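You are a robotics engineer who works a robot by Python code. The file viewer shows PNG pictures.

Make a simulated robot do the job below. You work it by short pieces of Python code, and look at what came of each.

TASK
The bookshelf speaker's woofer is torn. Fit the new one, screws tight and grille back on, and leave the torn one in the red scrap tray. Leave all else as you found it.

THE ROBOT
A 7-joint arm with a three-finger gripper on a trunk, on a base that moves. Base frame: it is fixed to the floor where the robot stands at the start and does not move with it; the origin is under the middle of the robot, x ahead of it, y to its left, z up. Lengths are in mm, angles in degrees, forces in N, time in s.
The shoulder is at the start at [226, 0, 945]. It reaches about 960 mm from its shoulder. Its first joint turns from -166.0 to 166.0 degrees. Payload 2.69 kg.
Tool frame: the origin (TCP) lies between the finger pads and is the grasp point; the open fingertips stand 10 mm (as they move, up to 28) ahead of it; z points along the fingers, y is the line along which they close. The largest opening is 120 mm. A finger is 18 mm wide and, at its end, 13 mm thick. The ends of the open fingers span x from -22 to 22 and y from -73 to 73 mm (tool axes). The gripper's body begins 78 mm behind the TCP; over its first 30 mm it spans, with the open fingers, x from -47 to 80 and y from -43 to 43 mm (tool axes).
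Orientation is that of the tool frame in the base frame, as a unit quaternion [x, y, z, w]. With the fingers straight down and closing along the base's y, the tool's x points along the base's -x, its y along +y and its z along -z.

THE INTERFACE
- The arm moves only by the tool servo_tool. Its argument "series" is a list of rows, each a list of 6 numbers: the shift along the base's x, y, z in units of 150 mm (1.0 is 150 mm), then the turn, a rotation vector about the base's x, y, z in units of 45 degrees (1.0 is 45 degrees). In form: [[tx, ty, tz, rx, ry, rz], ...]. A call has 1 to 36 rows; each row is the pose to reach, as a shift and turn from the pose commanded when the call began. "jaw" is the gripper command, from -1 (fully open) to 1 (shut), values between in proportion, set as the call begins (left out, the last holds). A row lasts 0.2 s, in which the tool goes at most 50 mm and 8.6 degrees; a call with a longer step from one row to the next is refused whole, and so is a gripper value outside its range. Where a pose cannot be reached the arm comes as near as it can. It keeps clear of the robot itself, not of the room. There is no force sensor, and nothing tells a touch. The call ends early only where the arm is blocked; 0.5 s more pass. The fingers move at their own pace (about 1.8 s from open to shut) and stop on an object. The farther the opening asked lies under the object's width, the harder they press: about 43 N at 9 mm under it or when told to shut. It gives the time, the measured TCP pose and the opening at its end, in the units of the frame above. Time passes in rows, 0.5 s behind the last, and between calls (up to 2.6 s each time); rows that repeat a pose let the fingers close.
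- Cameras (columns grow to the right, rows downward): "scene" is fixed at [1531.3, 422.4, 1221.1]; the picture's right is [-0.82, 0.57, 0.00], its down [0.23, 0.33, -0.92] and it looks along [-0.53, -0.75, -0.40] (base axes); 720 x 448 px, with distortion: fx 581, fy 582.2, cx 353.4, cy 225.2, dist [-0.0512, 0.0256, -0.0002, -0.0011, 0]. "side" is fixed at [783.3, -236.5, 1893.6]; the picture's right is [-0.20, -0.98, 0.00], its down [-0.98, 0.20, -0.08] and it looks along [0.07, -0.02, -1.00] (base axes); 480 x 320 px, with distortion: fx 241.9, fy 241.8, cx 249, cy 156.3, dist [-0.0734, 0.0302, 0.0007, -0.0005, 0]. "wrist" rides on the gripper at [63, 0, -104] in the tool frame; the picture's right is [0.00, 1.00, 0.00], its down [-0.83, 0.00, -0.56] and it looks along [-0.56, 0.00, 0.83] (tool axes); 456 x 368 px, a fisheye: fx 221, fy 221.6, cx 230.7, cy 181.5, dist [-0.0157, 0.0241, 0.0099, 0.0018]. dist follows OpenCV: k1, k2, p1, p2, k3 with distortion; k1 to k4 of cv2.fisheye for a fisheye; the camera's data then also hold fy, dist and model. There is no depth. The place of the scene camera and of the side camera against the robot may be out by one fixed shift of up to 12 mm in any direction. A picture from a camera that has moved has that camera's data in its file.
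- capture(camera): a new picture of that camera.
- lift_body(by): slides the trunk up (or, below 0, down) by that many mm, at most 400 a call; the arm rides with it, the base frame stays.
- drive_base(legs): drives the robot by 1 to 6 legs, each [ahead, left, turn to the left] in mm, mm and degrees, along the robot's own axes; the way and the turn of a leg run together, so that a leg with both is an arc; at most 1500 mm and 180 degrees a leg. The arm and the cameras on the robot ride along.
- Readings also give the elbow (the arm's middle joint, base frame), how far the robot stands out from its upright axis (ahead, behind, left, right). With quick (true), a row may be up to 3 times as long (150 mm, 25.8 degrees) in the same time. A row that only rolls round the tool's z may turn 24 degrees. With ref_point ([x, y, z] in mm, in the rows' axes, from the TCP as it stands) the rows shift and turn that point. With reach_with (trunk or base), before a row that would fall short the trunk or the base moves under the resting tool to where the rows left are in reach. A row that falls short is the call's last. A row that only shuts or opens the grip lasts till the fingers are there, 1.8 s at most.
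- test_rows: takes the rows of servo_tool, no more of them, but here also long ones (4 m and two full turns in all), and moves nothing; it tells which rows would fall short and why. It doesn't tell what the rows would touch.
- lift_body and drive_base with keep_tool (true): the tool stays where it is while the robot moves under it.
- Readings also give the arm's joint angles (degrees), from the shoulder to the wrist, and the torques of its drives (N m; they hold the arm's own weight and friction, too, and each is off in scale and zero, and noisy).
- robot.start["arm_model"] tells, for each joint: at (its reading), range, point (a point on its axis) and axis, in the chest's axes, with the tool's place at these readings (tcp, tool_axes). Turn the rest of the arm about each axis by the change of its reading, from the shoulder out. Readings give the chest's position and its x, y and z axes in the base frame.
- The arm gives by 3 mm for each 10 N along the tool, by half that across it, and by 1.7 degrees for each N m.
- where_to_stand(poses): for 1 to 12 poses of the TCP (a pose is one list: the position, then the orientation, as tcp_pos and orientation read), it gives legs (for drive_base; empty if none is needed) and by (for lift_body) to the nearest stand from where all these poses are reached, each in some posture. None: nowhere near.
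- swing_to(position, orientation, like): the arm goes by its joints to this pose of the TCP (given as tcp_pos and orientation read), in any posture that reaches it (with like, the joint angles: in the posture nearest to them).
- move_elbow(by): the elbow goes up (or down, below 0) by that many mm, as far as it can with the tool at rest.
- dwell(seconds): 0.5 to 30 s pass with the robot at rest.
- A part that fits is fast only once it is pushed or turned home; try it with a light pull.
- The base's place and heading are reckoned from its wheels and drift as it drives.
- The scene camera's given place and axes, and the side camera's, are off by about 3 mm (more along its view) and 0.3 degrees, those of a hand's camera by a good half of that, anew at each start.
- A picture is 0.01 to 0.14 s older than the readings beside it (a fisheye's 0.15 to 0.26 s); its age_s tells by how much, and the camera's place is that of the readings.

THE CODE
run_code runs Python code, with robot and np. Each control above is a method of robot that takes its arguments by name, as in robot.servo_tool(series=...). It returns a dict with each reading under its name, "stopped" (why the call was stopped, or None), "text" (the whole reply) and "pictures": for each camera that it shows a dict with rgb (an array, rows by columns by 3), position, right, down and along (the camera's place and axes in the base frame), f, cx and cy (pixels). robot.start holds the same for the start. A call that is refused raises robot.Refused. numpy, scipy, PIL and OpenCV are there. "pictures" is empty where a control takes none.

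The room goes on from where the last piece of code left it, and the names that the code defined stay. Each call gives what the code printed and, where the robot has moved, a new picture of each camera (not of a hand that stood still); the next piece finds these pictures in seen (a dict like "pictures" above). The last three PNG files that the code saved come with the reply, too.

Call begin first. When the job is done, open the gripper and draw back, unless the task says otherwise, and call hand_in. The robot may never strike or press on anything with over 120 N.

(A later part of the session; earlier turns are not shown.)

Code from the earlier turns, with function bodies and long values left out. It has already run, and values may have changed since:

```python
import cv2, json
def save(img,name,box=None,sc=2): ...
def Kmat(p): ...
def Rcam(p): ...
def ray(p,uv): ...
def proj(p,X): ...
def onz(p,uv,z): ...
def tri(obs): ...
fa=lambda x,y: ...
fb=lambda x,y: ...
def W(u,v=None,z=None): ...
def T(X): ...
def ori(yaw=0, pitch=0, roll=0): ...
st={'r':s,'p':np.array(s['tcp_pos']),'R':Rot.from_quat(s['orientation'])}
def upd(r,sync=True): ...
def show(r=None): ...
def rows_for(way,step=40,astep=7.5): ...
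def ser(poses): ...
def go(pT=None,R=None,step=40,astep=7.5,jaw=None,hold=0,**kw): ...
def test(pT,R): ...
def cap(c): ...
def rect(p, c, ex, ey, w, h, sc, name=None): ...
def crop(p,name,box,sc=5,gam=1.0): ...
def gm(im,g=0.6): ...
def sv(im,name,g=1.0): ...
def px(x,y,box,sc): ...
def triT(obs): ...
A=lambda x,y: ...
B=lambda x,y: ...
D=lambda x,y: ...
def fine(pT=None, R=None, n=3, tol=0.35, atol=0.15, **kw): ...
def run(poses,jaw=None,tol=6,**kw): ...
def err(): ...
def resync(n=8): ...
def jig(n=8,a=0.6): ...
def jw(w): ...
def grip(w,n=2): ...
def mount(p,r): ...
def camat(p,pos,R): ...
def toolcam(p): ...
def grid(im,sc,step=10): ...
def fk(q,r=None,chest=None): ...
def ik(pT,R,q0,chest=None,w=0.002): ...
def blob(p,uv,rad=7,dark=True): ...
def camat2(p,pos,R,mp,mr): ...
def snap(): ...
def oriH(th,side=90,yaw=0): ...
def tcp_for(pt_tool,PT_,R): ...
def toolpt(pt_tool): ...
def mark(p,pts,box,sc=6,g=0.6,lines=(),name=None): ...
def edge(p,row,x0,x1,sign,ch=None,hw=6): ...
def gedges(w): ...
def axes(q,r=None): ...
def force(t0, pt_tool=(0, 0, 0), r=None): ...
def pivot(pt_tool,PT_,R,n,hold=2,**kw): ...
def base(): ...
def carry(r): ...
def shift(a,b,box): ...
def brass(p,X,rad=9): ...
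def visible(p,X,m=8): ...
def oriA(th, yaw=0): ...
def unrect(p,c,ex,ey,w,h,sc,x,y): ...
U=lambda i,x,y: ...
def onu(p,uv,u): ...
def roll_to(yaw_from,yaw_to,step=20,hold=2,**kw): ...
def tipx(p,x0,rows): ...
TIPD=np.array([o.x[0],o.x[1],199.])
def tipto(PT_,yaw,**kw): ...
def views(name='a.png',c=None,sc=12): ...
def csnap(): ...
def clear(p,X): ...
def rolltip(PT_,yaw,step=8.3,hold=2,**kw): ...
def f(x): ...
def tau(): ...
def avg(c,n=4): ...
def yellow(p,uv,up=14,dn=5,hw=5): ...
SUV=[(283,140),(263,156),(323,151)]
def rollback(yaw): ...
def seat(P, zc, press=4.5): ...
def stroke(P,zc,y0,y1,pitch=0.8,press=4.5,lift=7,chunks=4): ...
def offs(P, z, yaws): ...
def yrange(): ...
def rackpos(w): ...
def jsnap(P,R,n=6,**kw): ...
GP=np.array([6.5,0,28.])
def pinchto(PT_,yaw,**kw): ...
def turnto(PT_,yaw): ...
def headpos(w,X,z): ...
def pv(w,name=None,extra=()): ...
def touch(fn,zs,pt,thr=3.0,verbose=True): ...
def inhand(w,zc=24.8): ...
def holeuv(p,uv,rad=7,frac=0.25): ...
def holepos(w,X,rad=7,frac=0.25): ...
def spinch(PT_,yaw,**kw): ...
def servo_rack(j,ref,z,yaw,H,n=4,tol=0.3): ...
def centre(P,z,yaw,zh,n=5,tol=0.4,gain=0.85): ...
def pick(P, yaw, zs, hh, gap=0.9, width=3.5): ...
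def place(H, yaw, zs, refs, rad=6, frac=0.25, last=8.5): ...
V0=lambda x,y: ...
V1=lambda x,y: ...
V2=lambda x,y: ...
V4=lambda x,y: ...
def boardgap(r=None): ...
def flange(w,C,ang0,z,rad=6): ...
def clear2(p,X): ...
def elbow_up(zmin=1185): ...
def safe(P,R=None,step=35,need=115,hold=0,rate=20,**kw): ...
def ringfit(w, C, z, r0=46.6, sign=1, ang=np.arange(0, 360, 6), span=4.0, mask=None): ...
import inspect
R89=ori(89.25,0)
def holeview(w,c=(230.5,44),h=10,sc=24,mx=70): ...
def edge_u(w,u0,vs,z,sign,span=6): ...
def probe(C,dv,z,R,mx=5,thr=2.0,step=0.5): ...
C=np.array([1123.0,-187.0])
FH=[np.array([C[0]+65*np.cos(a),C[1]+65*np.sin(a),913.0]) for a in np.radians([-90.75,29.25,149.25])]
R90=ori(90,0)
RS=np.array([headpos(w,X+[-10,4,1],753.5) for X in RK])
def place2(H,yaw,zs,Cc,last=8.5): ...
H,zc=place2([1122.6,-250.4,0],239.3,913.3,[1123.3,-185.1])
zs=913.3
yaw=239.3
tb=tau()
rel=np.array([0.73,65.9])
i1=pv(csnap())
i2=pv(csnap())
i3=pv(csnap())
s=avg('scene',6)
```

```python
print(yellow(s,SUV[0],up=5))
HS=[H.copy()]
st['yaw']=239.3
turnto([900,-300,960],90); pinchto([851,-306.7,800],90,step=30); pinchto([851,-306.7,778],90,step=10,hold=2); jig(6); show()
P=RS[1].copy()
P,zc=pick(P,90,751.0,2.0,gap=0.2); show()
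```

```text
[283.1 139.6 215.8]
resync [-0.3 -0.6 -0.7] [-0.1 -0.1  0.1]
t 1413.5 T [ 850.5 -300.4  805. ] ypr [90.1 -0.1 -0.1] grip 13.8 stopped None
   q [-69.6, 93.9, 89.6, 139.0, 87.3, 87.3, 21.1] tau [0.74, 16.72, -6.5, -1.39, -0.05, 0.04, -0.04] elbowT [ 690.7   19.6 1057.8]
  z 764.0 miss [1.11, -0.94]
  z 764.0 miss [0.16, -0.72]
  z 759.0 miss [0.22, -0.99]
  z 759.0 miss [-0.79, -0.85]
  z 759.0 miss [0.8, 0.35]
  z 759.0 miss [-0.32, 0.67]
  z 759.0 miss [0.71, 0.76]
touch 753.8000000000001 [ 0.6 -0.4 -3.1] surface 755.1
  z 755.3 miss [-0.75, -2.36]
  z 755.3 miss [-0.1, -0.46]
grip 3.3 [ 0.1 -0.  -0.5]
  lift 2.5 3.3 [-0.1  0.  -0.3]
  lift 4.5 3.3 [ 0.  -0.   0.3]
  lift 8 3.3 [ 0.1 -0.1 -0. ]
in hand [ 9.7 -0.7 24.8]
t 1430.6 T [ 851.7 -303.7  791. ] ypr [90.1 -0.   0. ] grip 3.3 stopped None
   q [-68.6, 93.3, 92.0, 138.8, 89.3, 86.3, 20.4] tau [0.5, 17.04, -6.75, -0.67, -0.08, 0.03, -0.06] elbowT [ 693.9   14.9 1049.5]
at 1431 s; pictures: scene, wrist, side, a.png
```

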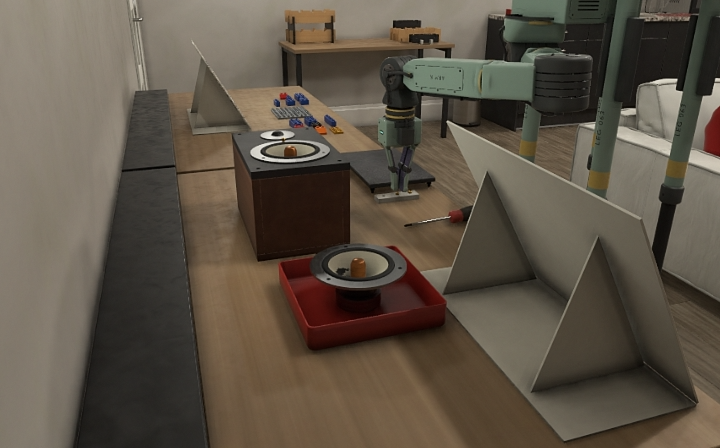

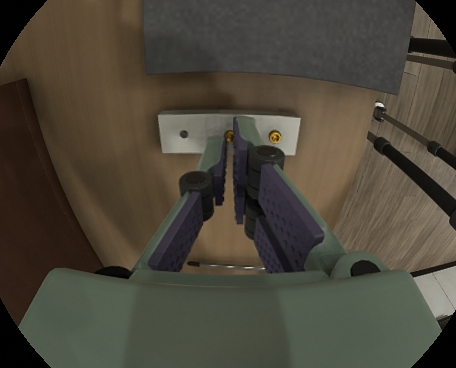

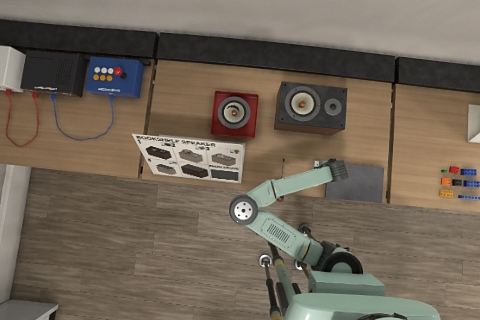

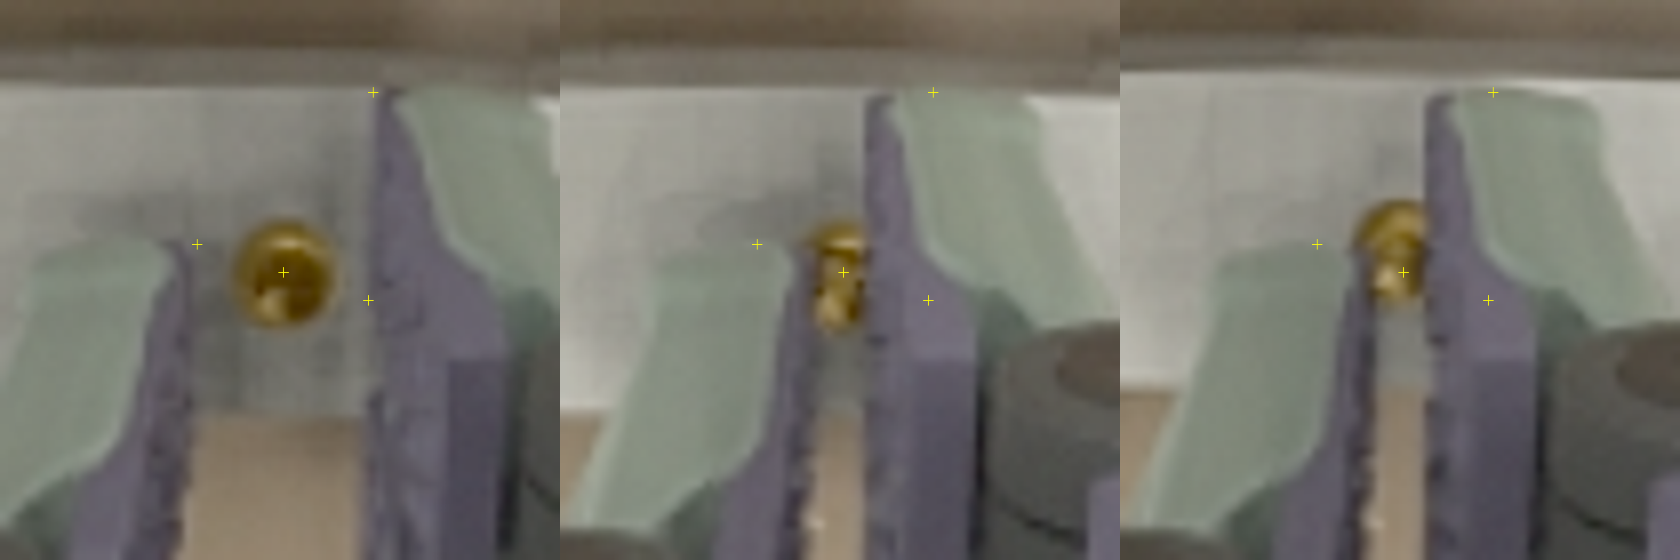

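```python
def pick2(P,yaw,zs,hh,gap=0.3,width=3.5):
    P,w=centre(P,zs+9,yaw,zs+hh,tol=0.7,n=4,gain=0.6)
    ts=[];rec=[]
    for z in np.arange(zs+5.2,zs-4,-0.8):
        pinchto([P[0],P[1],z],yaw,hold=3)
        if len(ts)<3: ts.append(tau()); continue
        F=force(np.mean(ts,0),GP); rec.append((round(float(z),1),float(F[2])))
        if F[2]<-4.5: break
    zc=z-F[2]/2.6; print(rec,'surface',round(zc,1))
    pinchto([P[0],P[1],zc+2.5],yaw,hold=2)
    P,w=centre(P,zc+gap,yaw,zc+hh,tol=0.55,gain=0.6); i1=pv(w); t1=tau(); e=headpos(w,P,zc+hh)[:2]-P[:2]
    grip(width,5); print('grip',st['r']['grip_width'],force(t1,GP)); i2=pv(csnap())
    for dz in (2.5,4.5,8):
        pinchto([P[0],P[1],zc+dz],yaw,hold=3,step=1); F=force(t1,GP); print('  lift',dz,st['r']['grip_width'],F)
        if F[2]>6: break
    w=csnap(); print('in hand',inhand(w),'x offset',6.5-e[1]); sv(np.hstack([cv2.resize(i,(560,560)) for i in (i1,i2,pv(w))]),'a.png')
    return P,zc,6.5-e[1]
grip(14,5)
P[1]+=1.5
P,zc,xo=pick2(P,90,751.0,2.0,gap=0.2); show()
```

```text
z 760.0 miss [0.02, 1.5]
  z 760.0 miss [0.44, -0.4]
[(753.8, -1.0), (753.0, -0.6), (752.2, -0.2), (751.4, -0.5), (750.6, -3.7), (749.8, -3.6), (749.0, -6.5)] surface 751.5
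  z 751.7 miss [-0.06, -1.08]
  z 751.7 miss [0.27, -0.14]
grip 9.3 [ 0.1 -0.  -0.6]
  lift 2.5 9.3 [ 0.  -0.2 -1.1]
  lift 4.5 9.3 [ 0.2 -0.  -1.6]
  lift 8 9.3 [ 0.1 -0.1 -1.5]
in hand [ 7.7 -0.3 24.8] x offset 6.643095249392104
t 1450.8 T [ 851.8 -302.5  786.8] ypr [90.1 -0.   0. ] grip 9.3 stopped None
   q [-69.0, 93.2, 92.8, 138.8, 89.9, 85.9, 20.7] tau [0.48, 16.89, -6.53, -0.46, -0.08, 0.07, -0.09] elbowT [ 693.3   21.3 1047.2]
at 1451 s; pictures: scene, wrist, side, a.png
```

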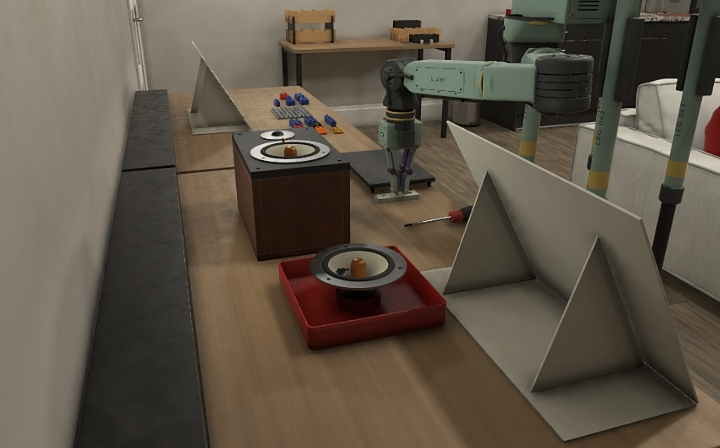

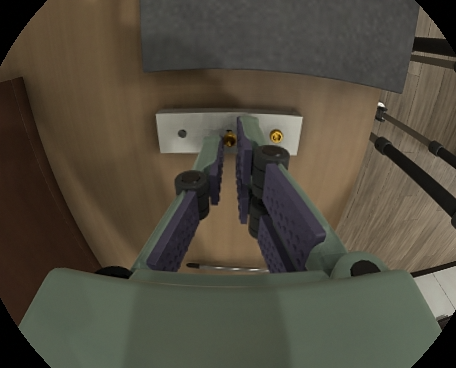

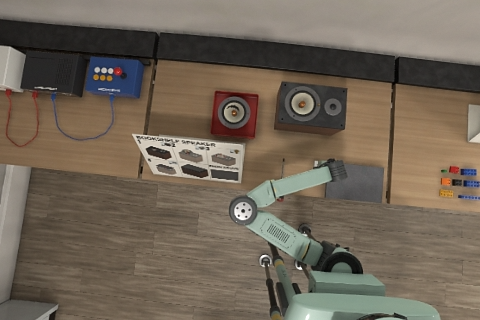

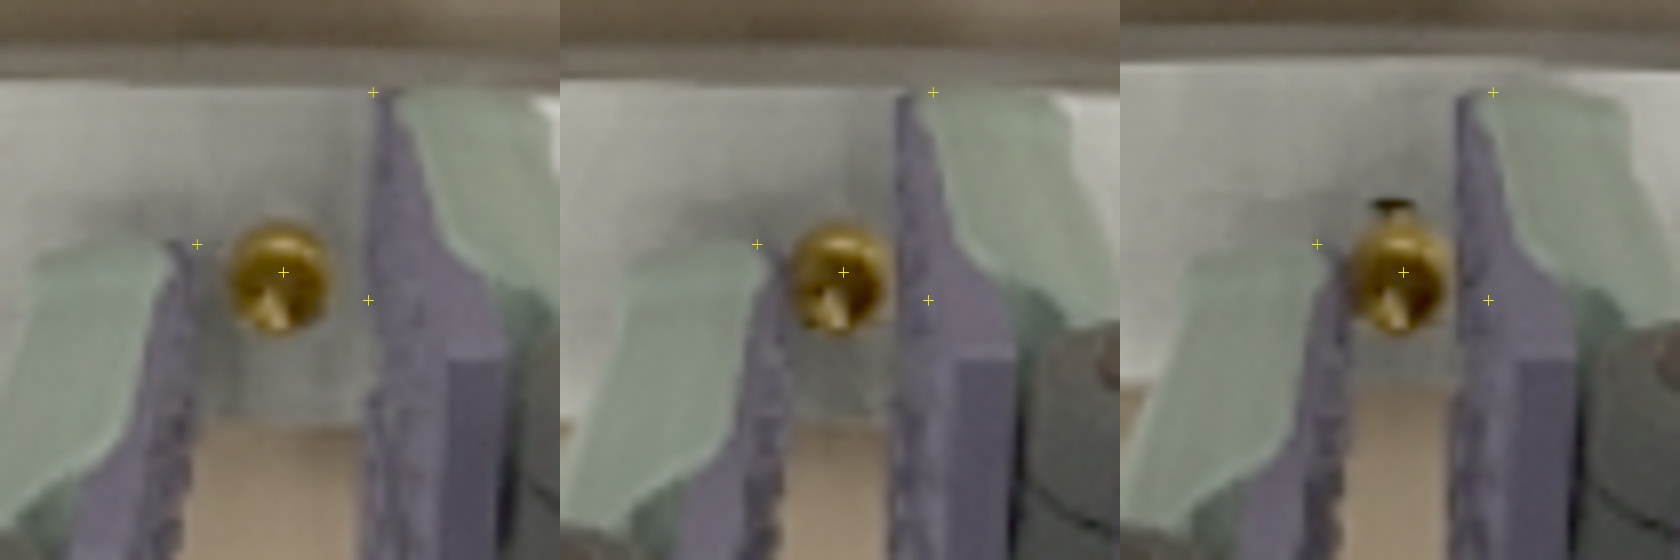

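```python
SOFF=np.array([6.6,-0.3,28.])
pinchto([P[0],P[1],800],90,step=12); pinchto([P[0]+20,P[1]+10,960],90,step=30); st['yaw']=90
turnto([1067.5,-154,960],119.2); pinchto([1067.5,-154,945],119.2,step=10,hold=2); jig(6); show(); print(boardgap())
H,zc=place2([1067.5,-154,0],119.2,913.3,[1123.3,-186.5])
s=avg('scene',3); crop(s,'b.png',(260,110,350,170),9,0.7)
```

```text
resync [ 0.6 -0.1  0.5] [0.1 0.1 0.1]
t 1459.8 T [1064.3 -148.   974.3] ypr [119.3   0.2  -0. ] grip 9.3 stopped None
   q [-59.7, 104.5, 79.7, 84.5, 76.4, 101.3, 33.8] tau [0.61, 26.27, -8.39, -2.93, -0.06, 0.2, -0.02] elbowT [ 734.8  -19.  1132.4]
[230, 196, 233]
  high miss [0.31, 0.94] rel [55.93, -33.86] 65.38 46.42
  high miss [0.35, 0.35] rel [55.9, -34.58] 65.73 46.55
  low miss [0.14, -0.77] 46.37
  low miss [-0.28, 0.52] 46.67
  low miss [-0.33, 0.42] 46.55
  low miss [-0.32, 0.41] 46.56
  low miss [0.16, -0.15] 46.44
    6.3 [-0.4  0.1  2.1] [-0.03, -0.13]
    5.6 [ 0.4 -0.5  2. ] [-0.13, -0.27]
    4.9 [ 0.9 -1.   1.9] [-0.1, -0.15]
    4.2 [ 1.  -1.4  0.9] [-0.11, -0.2]
    3.5 [ 0.8 -1.5 -0.8] [-0.27, -0.25]
    2.8 [ 2.8 -2.3 -3.5] [-0.55, -0.3]
stop at 4.3 above the surface
in hand [ 7.4 -0.4 24.8]
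at 1473 s; pictures: scene, wrist, side, a.png, b.png
```

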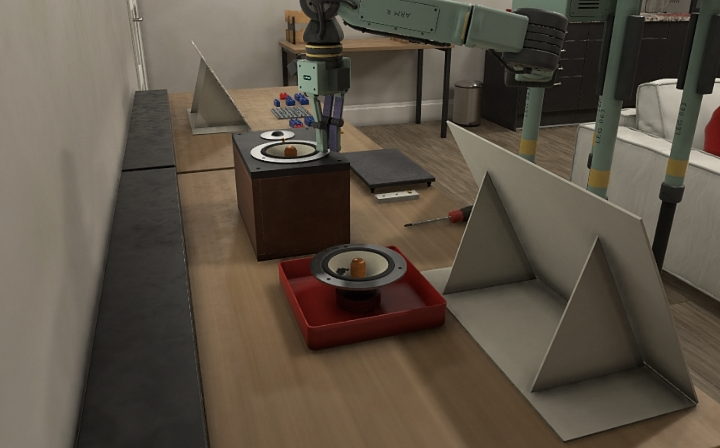

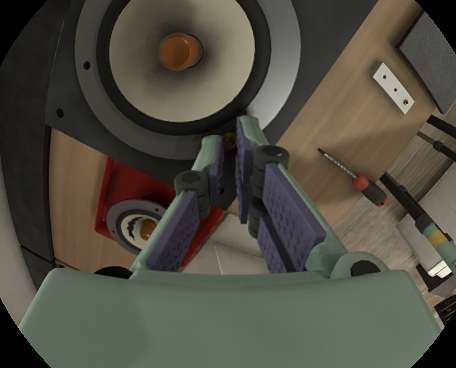

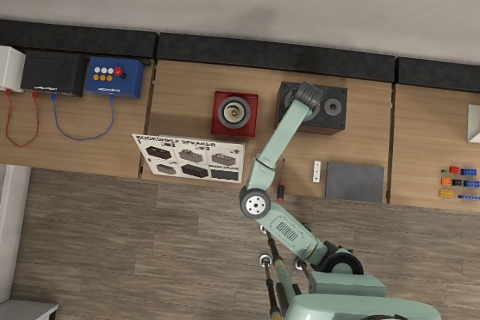

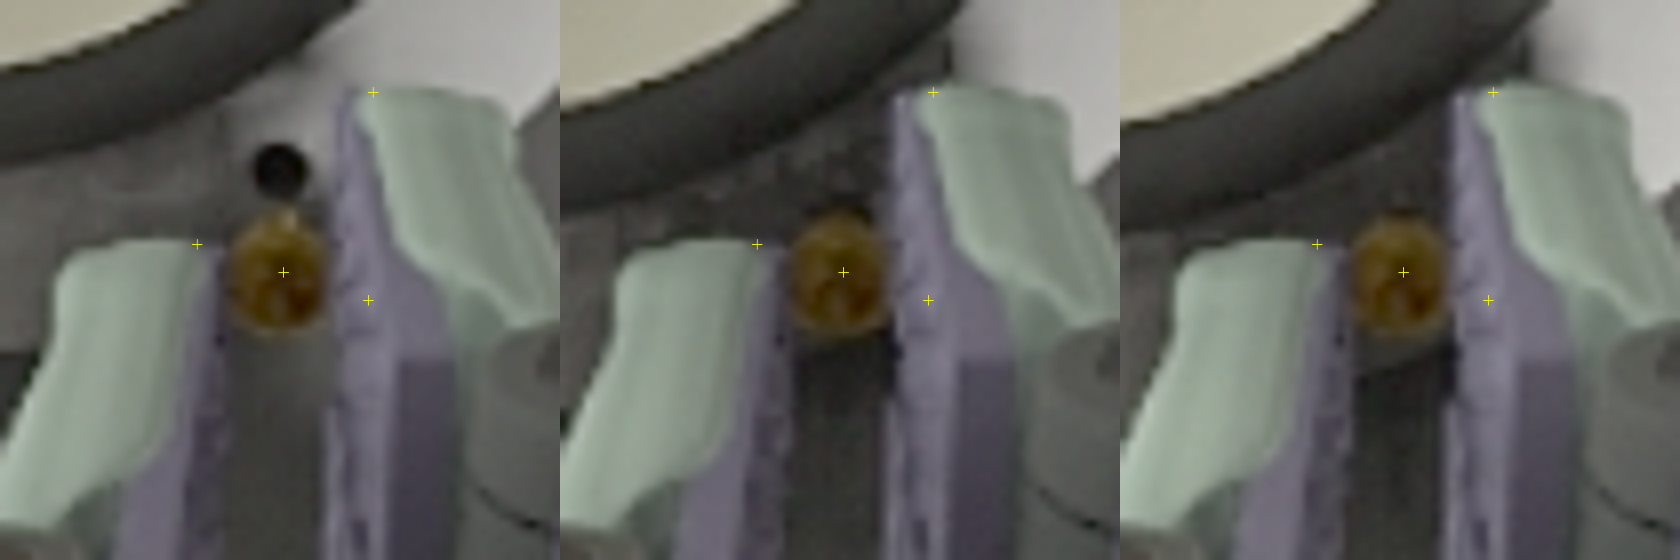

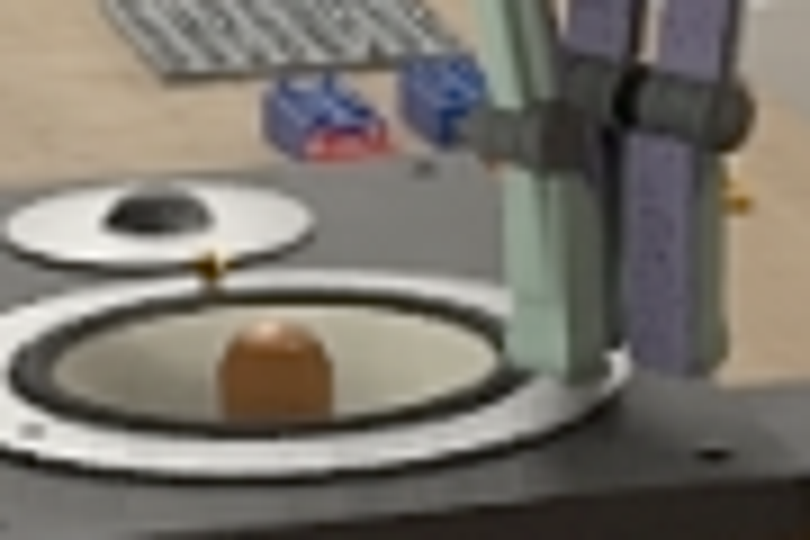

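```python
def letgo(H,yaw,zs,h,k):
    spinch([H[0],H[1],zs+h],yaw,hold=3); i1=pv(csnap())
    grip(14,5); i2=pv(csnap())
    spinch([H[0],H[1],zs+12],yaw,hold=2,step=2); i3=pv(csnap())
    spinch([H[0],H[1],zs+50],yaw,hold=2,step=10)
    sv(np.hstack([cv2.resize(i,(560,560)) for i in (i1,i2,i3)]),'a.png')
    s=avg('scene',6); crop(s,'b.png',(245,120,335,170),12,0.7); print([yellow(s,u,up=5) for u in SUV])
letgo(H,119.2,913.3,3.8,2); HS.append(H.copy())
```

```text
[array([283.4, 139.7, 234.1]), array([267.9, 151. ,   3.9]), array([323.3, 149.5, 290.9])]
at 1479 s; pictures: scene, wrist, side, a.png, b.png
```

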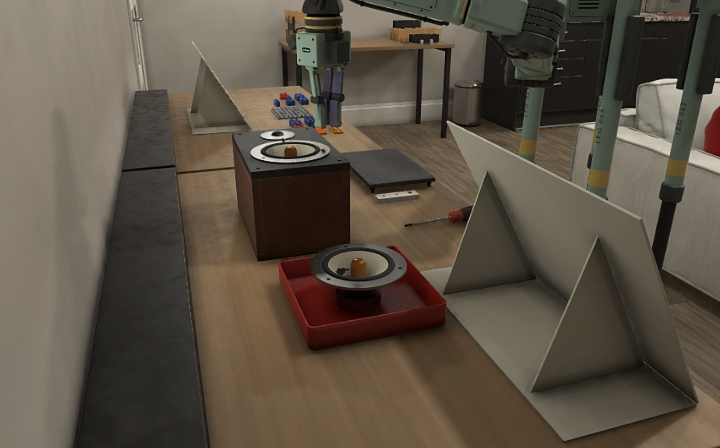

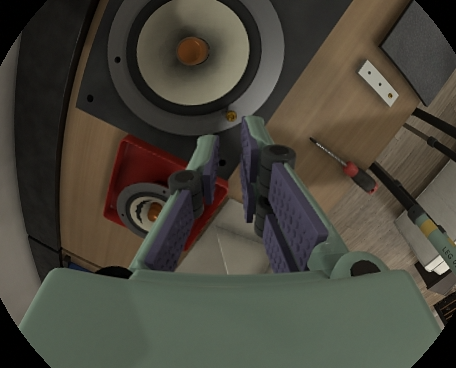

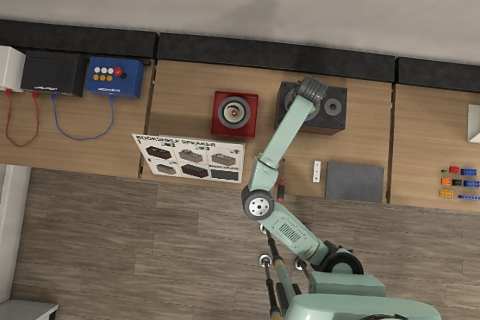

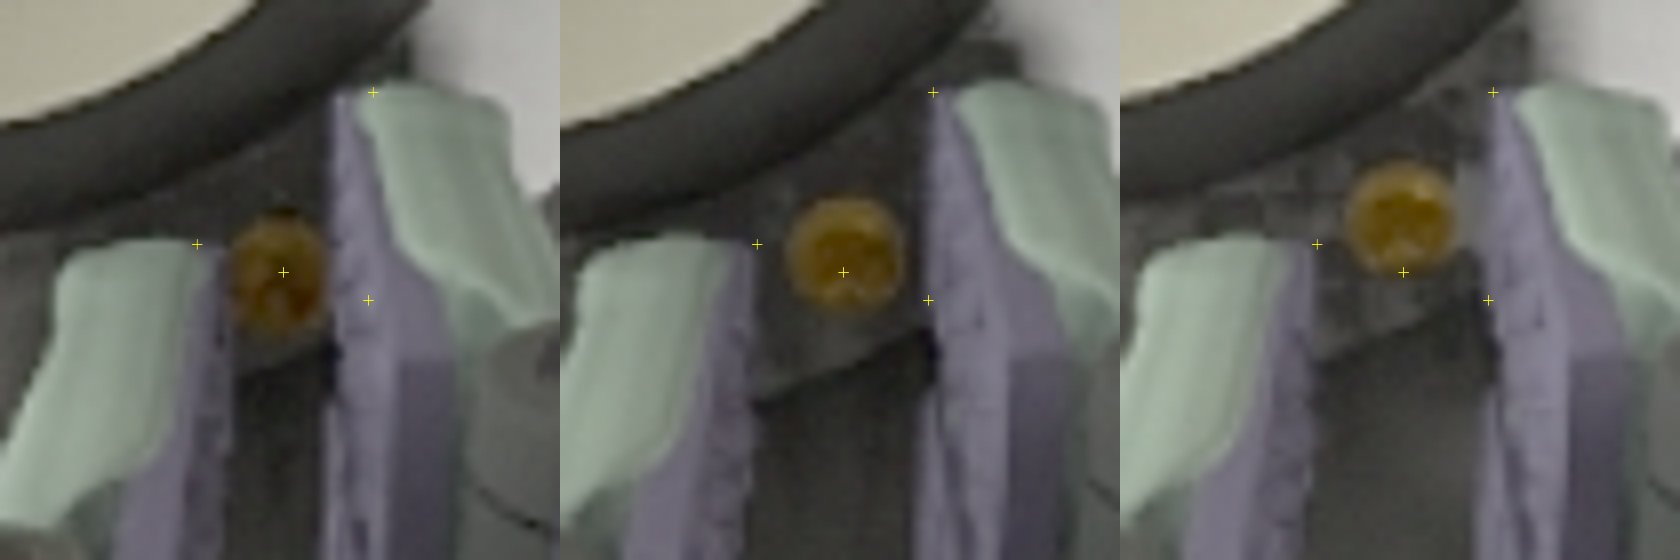

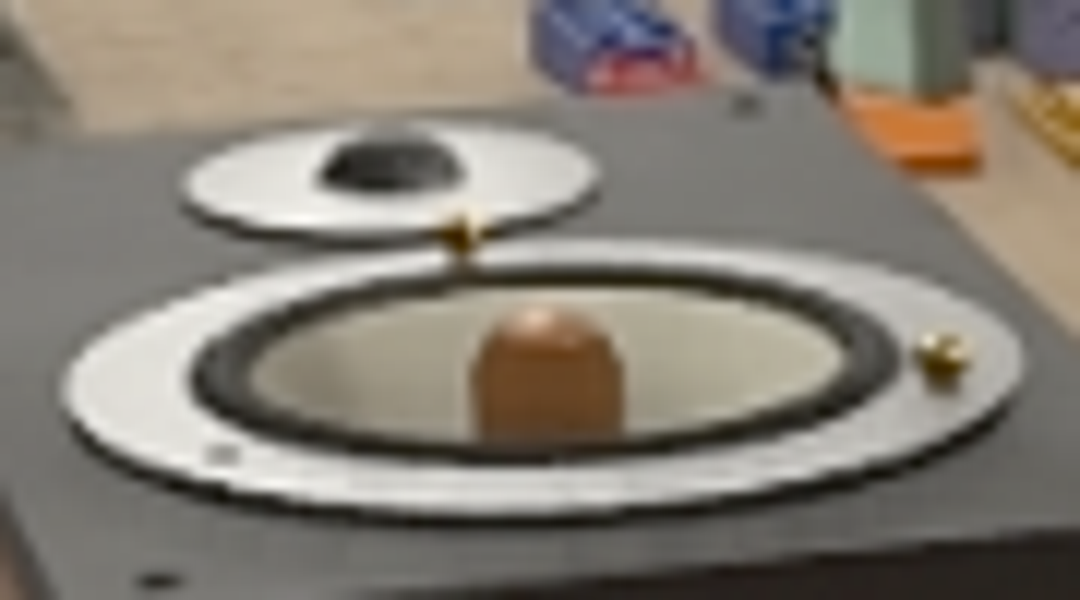

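```python
st['yaw']=119.2
turnto([880,-300,960],90); print(test([819.3,-301,780],R90))
pinchto([819.3,-307.3,800],90,step=30); pinchto([819.3,-307.3,778],90,step=10,hold=2); jig(6); show()
P=RS[0].copy()
P,w=centre(P,764,90,753,tol=1.0,n=2)
P,zc,xo=pick2(P,90,751.2,2.0,gap=0.2); show()
```

```text
every row is in reach
resync [ 0.2  0.3 -0.6] [-0.2  0.  -0.1]
t 1485.8 T [ 819.5 -300.5  805.7] ypr [89.9 -0.3  0. ] grip 13.9 stopped None
   q [-72.5, 94.1, 89.9, 144.6, 87.3, 86.6, 18.7] tau [0.45, 16.18, -6.04, -1.18, -0.1, 0.04, -0.03] elbowT [ 670.3   26.7 1057.3]
  z 764 miss [2.0, -1.02]
  z 764 miss [0.03, -0.55]
  z 760.2 miss [0.1, -0.53]
[(754.0, 0.1), (753.2, -0.5), (752.4, 0.2), (751.6, 0.2), (750.8, 0.6), (750.0, -3.1), (749.2, -5.1)] surface 751.2
  z 751.4 miss [-0.22, -0.27]
grip 8.7 [ 0.1 -0.  -0.2]
  lift 2.5 8.7 [ 0.  -0.1 -1. ]
  lift 4.5 8.7 [ 0.  -0.1  0.3]
  lift 8 8.7 [ 0.2 -0.2  0.1]
in hand [ 7.9 -0.1 24.8] x offset 6.769876523597475
t 1504.6 T [ 820.9 -301.4  787.9] ypr [90.3  0.1 -0.1] grip 8.7 stopped None
   q [-71.7, 92.7, 93.3, 144.2, 91.1, 86.0, 18.0] tau [0.64, 16.29, -6.31, -0.51, -0.05, 0.04, -0.06] elbowT [ 673.8   27.8 1049.8]
at 1505 s; pictures: scene, wrist, side, a.png
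```

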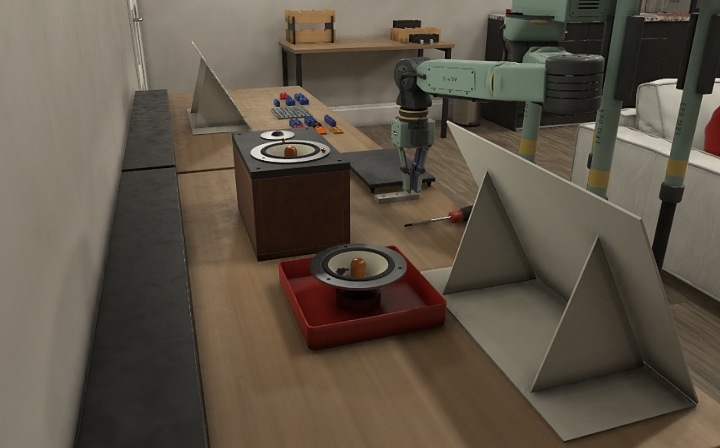

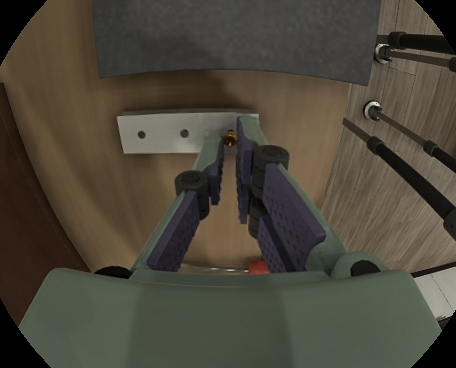

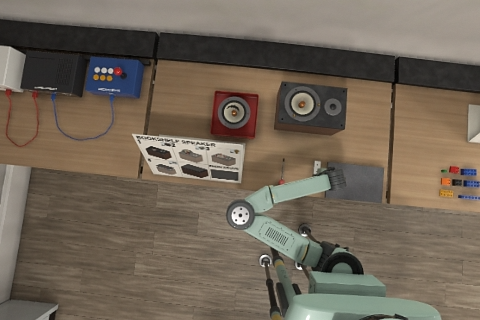

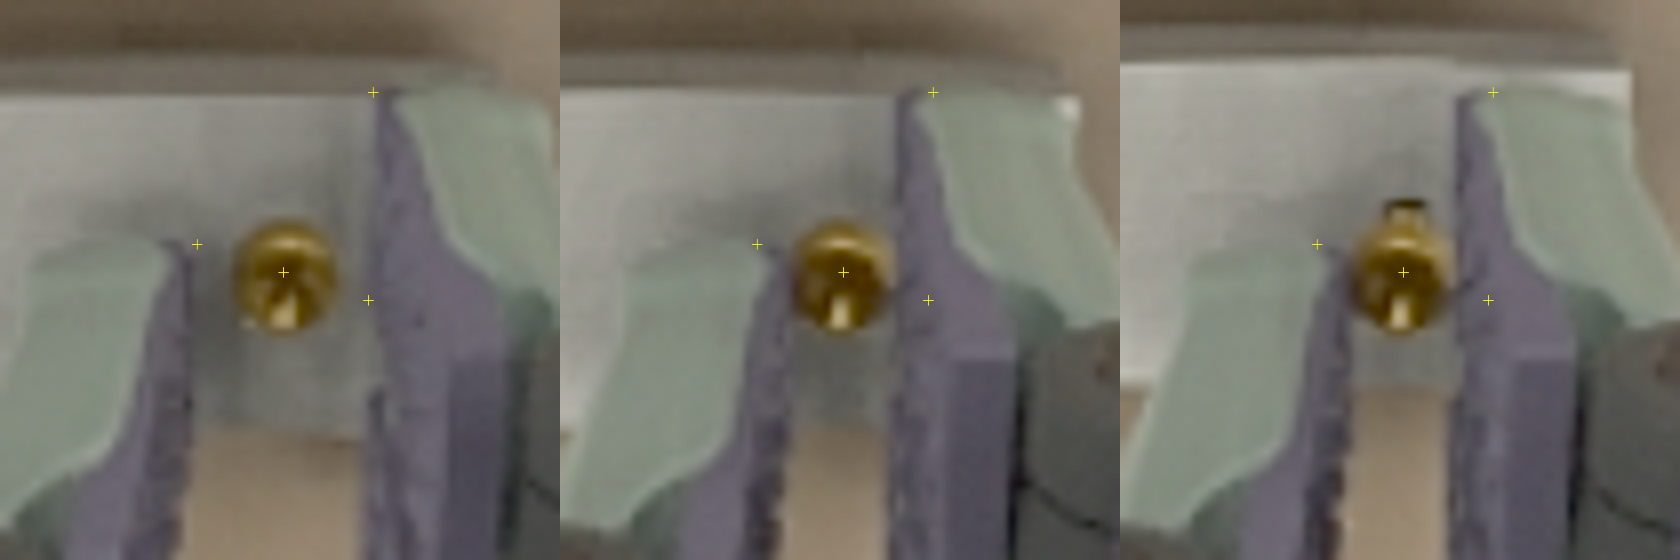

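```python
SOFF=np.array([6.1,-0.1,28.])
pinchto([P[0],P[1],800],90,step=12); pinchto([P[0]+50,P[1]+10,965],90,step=30); st['yaw']=90
elbow_up(1150)
pinchto([1180,-155,965],90,step=30); show(); print(boardgap())
print(test([1186.5,-155,993],ori(0,0)))
turnto([1179.8,-155,960],1.5); pinchto([1179.8,-155,945],1.5,step=10,hold=2); jig(6); show(); print(boardgap())
H,zc=place2([1179.8,-155,0],1.5,913.3,[1123.3,-186.5])
s=avg('scene',3); crop(s,'b.png',(235,110,325,170),9,0.7)
```

```text
t 1511.2 T [1180.4 -149.   994.1] ypr [90.1 -0.1  0.2] grip 8.7 stopped None
   q [-35.6, 107.6, 89.4, 43.6, 78.0, 103.3, 81.0] tau [0.35, 33.86, -5.56, -1.85, -0.05, 0.07, -0.09] elbowT [ 832.3 -129.5 1138.9]
[232, 228, 318]
every row is in reach
resync [-1.3  0.3 -0.6] [ 0.  -0.2  0.1]
t 1517.7 T [1185.4 -155.2  972.9] ypr [1.6 0.2 0. ] grip 8.7 stopped None
   q [-35.8, 104.8, 86.9, 45.6, 81.5, 102.3, 167.9] tau [0.78, 33.63, -5.54, -1.94, -0.06, 0.11, -0.05] elbowT [ 834.6 -124.5 1126.4]
[220, 215, 326]
  high miss [-2.91, 0.84] rel [-56.48, -31.29] 64.57 46.24
  high miss [0.44, 0.63] rel [-56.29, -31.18] 64.35 46.06
  low miss [-0.51, -0.24] 46.23
  low miss [-0.25, -0.68] 46.21
  low miss [-0.26, -0.67] 46.22
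  low miss [0.04, 0.27] 46.21
    6.3 [-2.5 -0.5 -0.4] [0.26, -0.07]
    5.6 [-0.8  0.  -0.5] [0.31, -0.09]
    4.9 [-0.5  0.  -0.6] [0.31, 0.06]
    4.2 [-1.2  0.8 -0.1] [-0.11, 0.33]
    3.5 [-0.5  1.   1.3] [-0.32, 0.37]
    2.8 [0.  0.6 0.4] [-0.34, 0.51]
    2.1 [-0.7 -0.1 -3.1] [-0.33, 0.65]
stop at 3.4 above the surface
in hand [ 6.7 -0.2 24.8]
at 1531 s; pictures: scene, wrist, side, a.png, b.png
```

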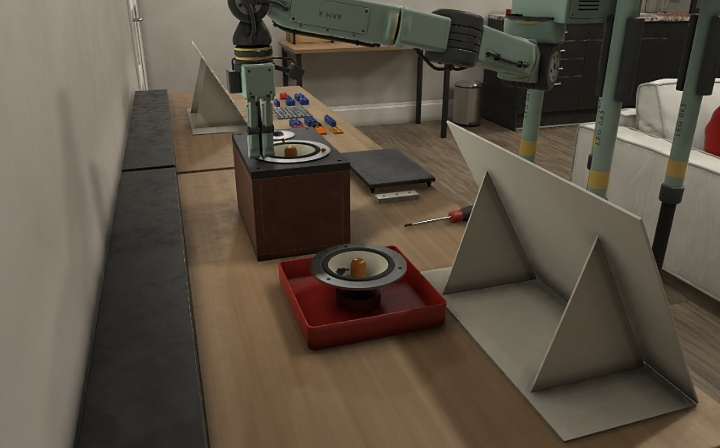

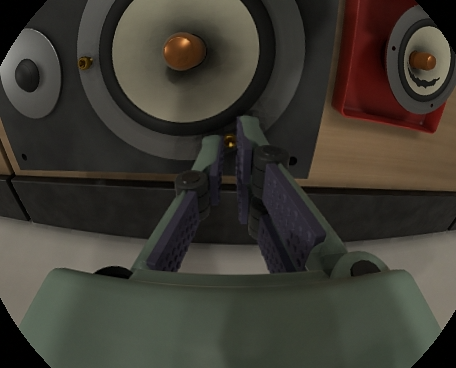

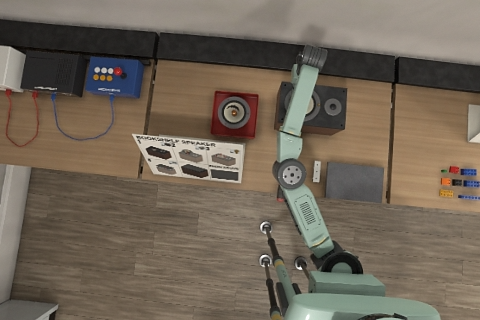

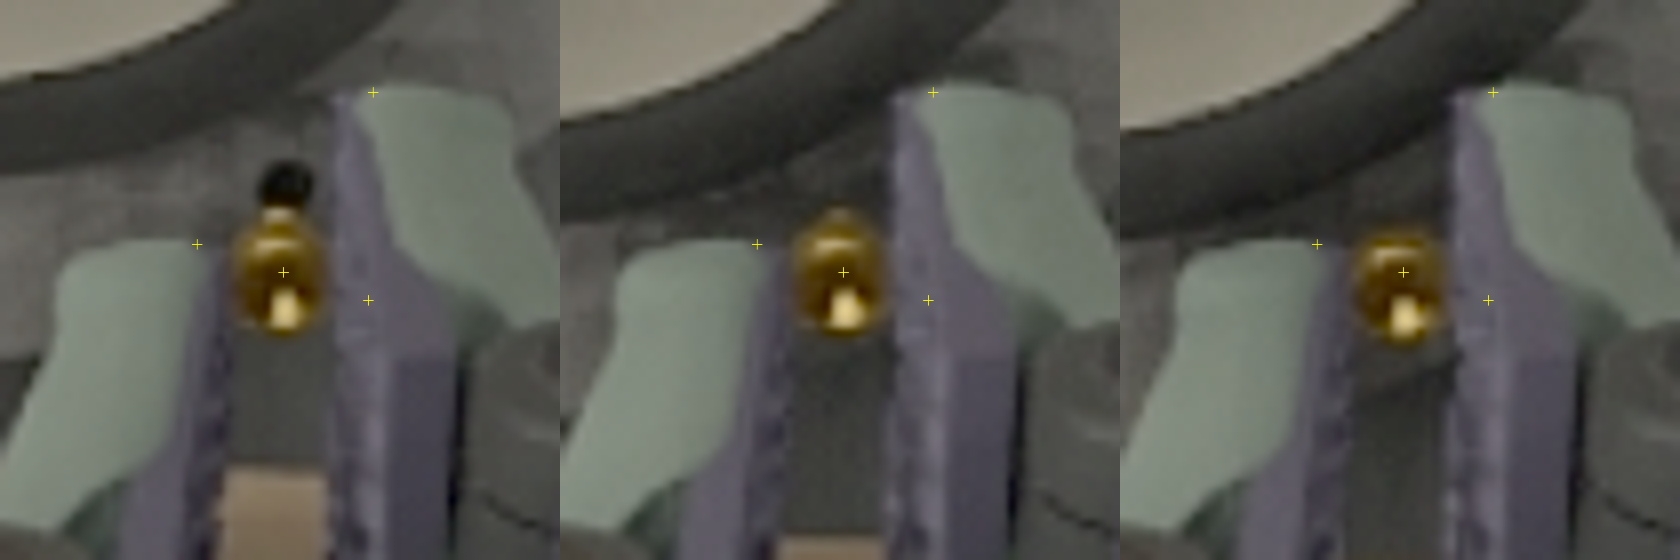

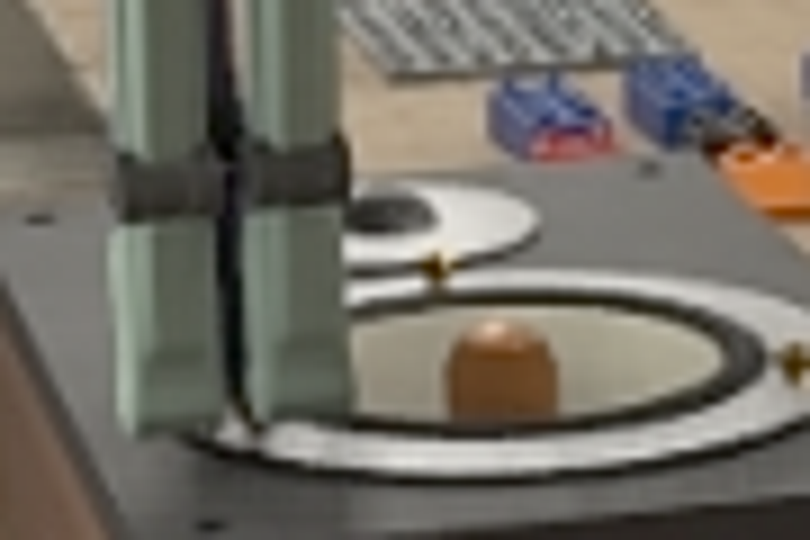

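```python
letgo(H,1.5,913.3,3.0,1); HS.append(H.copy())
```

```text
[array([283.5, 139.6, 219.8]), array([263.5, 154.3, 418.3]), array([323.3, 149.9, 270.7])]
at 1537 s; pictures: scene, wrist, side, a.png, b.png
```

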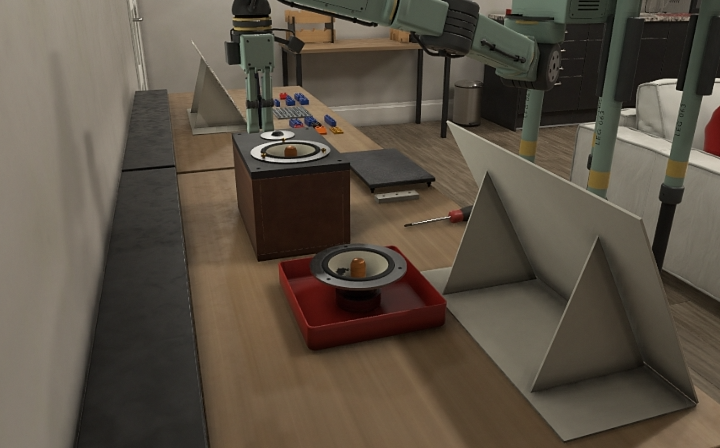

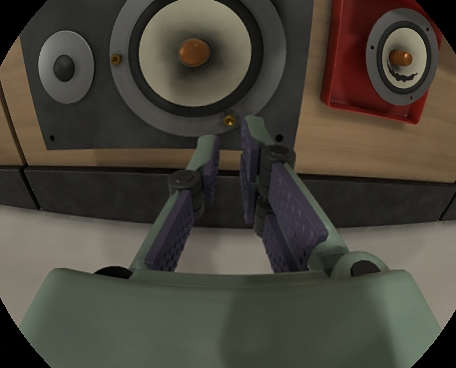

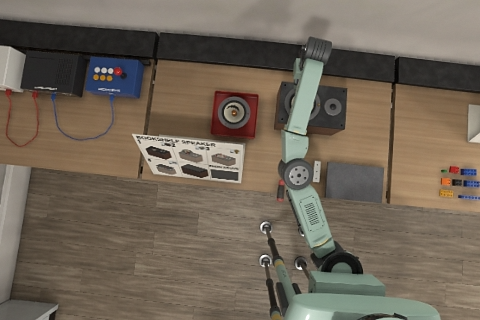

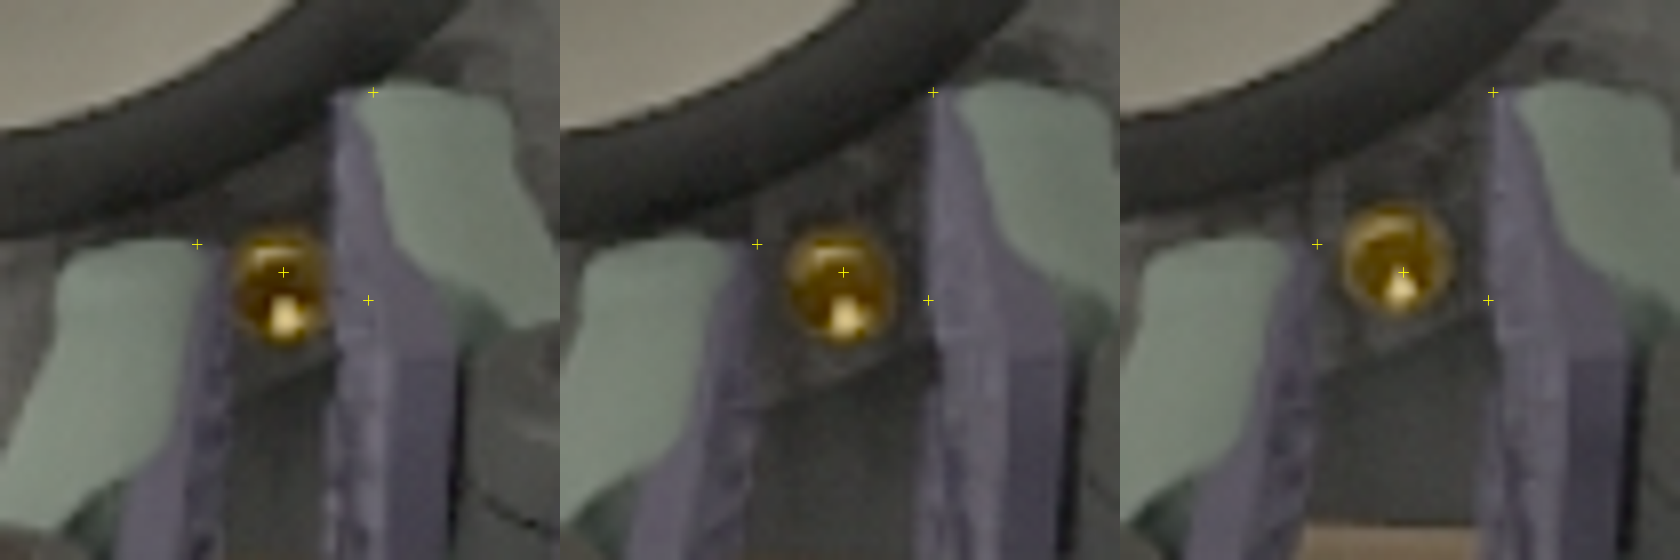

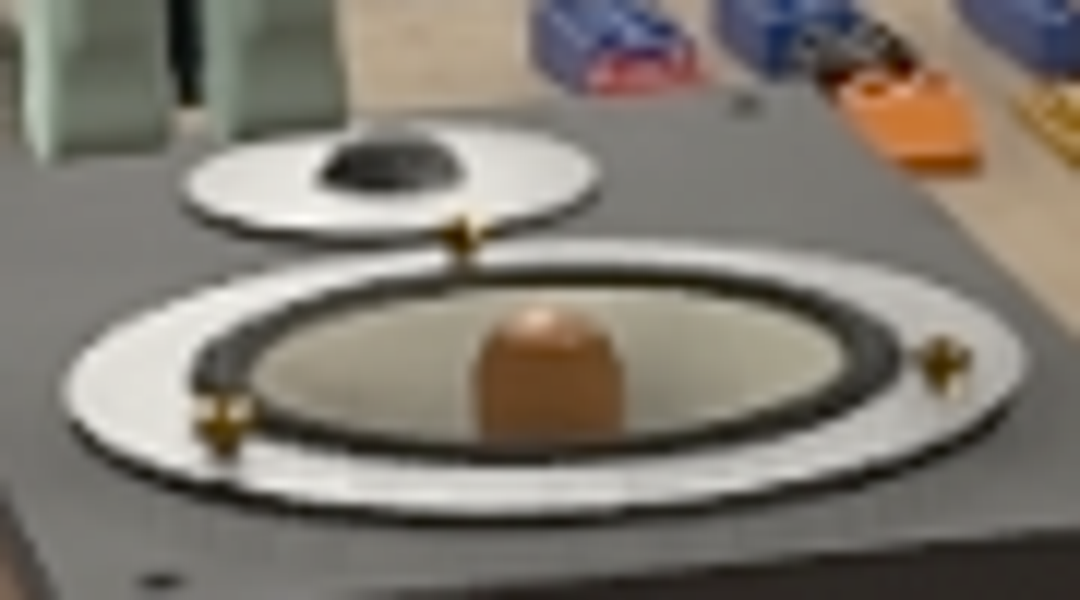

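```python
st['yaw']=1.5
turnto([1123,-150,985],89.25)
wT=jsnap([1123.8,-150,1000],R89)
wT2=camat(avg('wrist',4),st['p'],st['R'])
rf=ringfit(wT,C,913); print(rf)
for X in FH:
    h=headpos(wT,X,917.5); print(h,(h[:2]-rf[0][:2]).round(2),np.linalg.norm(h[:2]-rf[0][:2]).round(2),np.degrees(np.arctan2(*(h[:2]-rf[0][:2])[::-1])).round(2))
crop(wT2,'a.png',(130,10,330,190),5,0.7)
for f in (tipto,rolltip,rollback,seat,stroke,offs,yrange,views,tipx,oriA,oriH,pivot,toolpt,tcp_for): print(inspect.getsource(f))
print(TIPD)
```

```text
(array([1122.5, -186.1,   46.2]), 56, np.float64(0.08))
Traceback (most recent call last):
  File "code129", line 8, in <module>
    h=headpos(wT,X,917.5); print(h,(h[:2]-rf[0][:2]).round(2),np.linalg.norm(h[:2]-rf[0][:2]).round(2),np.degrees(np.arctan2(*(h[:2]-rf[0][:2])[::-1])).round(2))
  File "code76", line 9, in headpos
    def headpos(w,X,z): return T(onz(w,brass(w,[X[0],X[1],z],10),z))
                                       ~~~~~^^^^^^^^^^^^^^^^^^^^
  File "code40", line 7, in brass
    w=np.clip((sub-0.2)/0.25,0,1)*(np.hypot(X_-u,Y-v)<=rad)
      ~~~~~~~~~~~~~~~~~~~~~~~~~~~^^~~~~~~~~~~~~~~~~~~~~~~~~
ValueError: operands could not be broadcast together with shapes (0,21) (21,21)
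at 1543 s; pictures: scene, wrist, side
```

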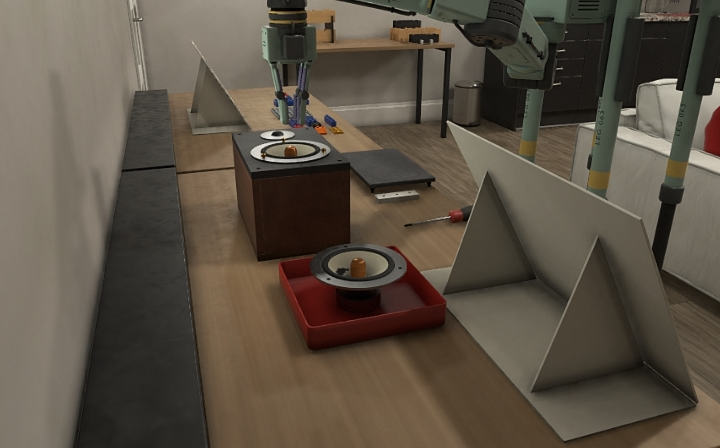

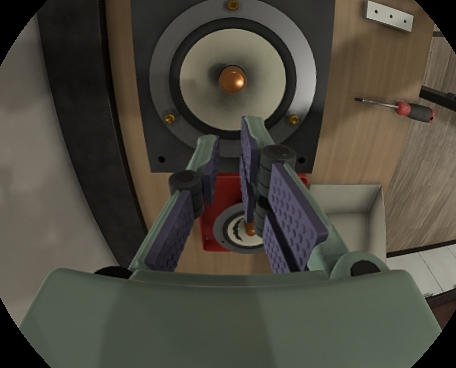

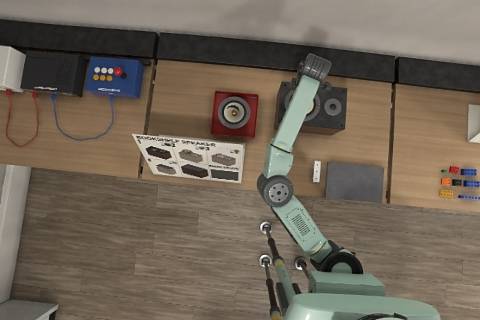

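```python
wT=jsnap([1123.8,-168,1000],R89)
wT2=camat(avg('wrist',4),st['p'],st['R'])
rf=ringfit(wT,C,912); print(rf)
for X in FH:
    h=headpos(wT,X,917); print(h,(h[:2]-rf[0][:2]).round(2),np.linalg.norm(h[:2]-rf[0][:2]).round(2),np.degrees(np.arctan2(*(h[:2]-rf[0][:2])[::-1])).round(2))
crop(wT2,'a.png',(130,10,330,190),5,0.7)
print(TIPD)
```

```text
(array([1121.2, -185.6,   46.6]), 51, np.float64(0.11))
[1120.7 -251.7  917. ] [ -0.6 -66.1] 66.12 -90.47
[1178.9 -154.7  917. ] [57.6 30.9] 65.38 28.22
[1065.6 -153.   917. ] [-55.6  32.6] 64.45 149.66
[ -0.9   1.  199. ]
at 1547 s; pictures: scene, wrist, side, a.png
```

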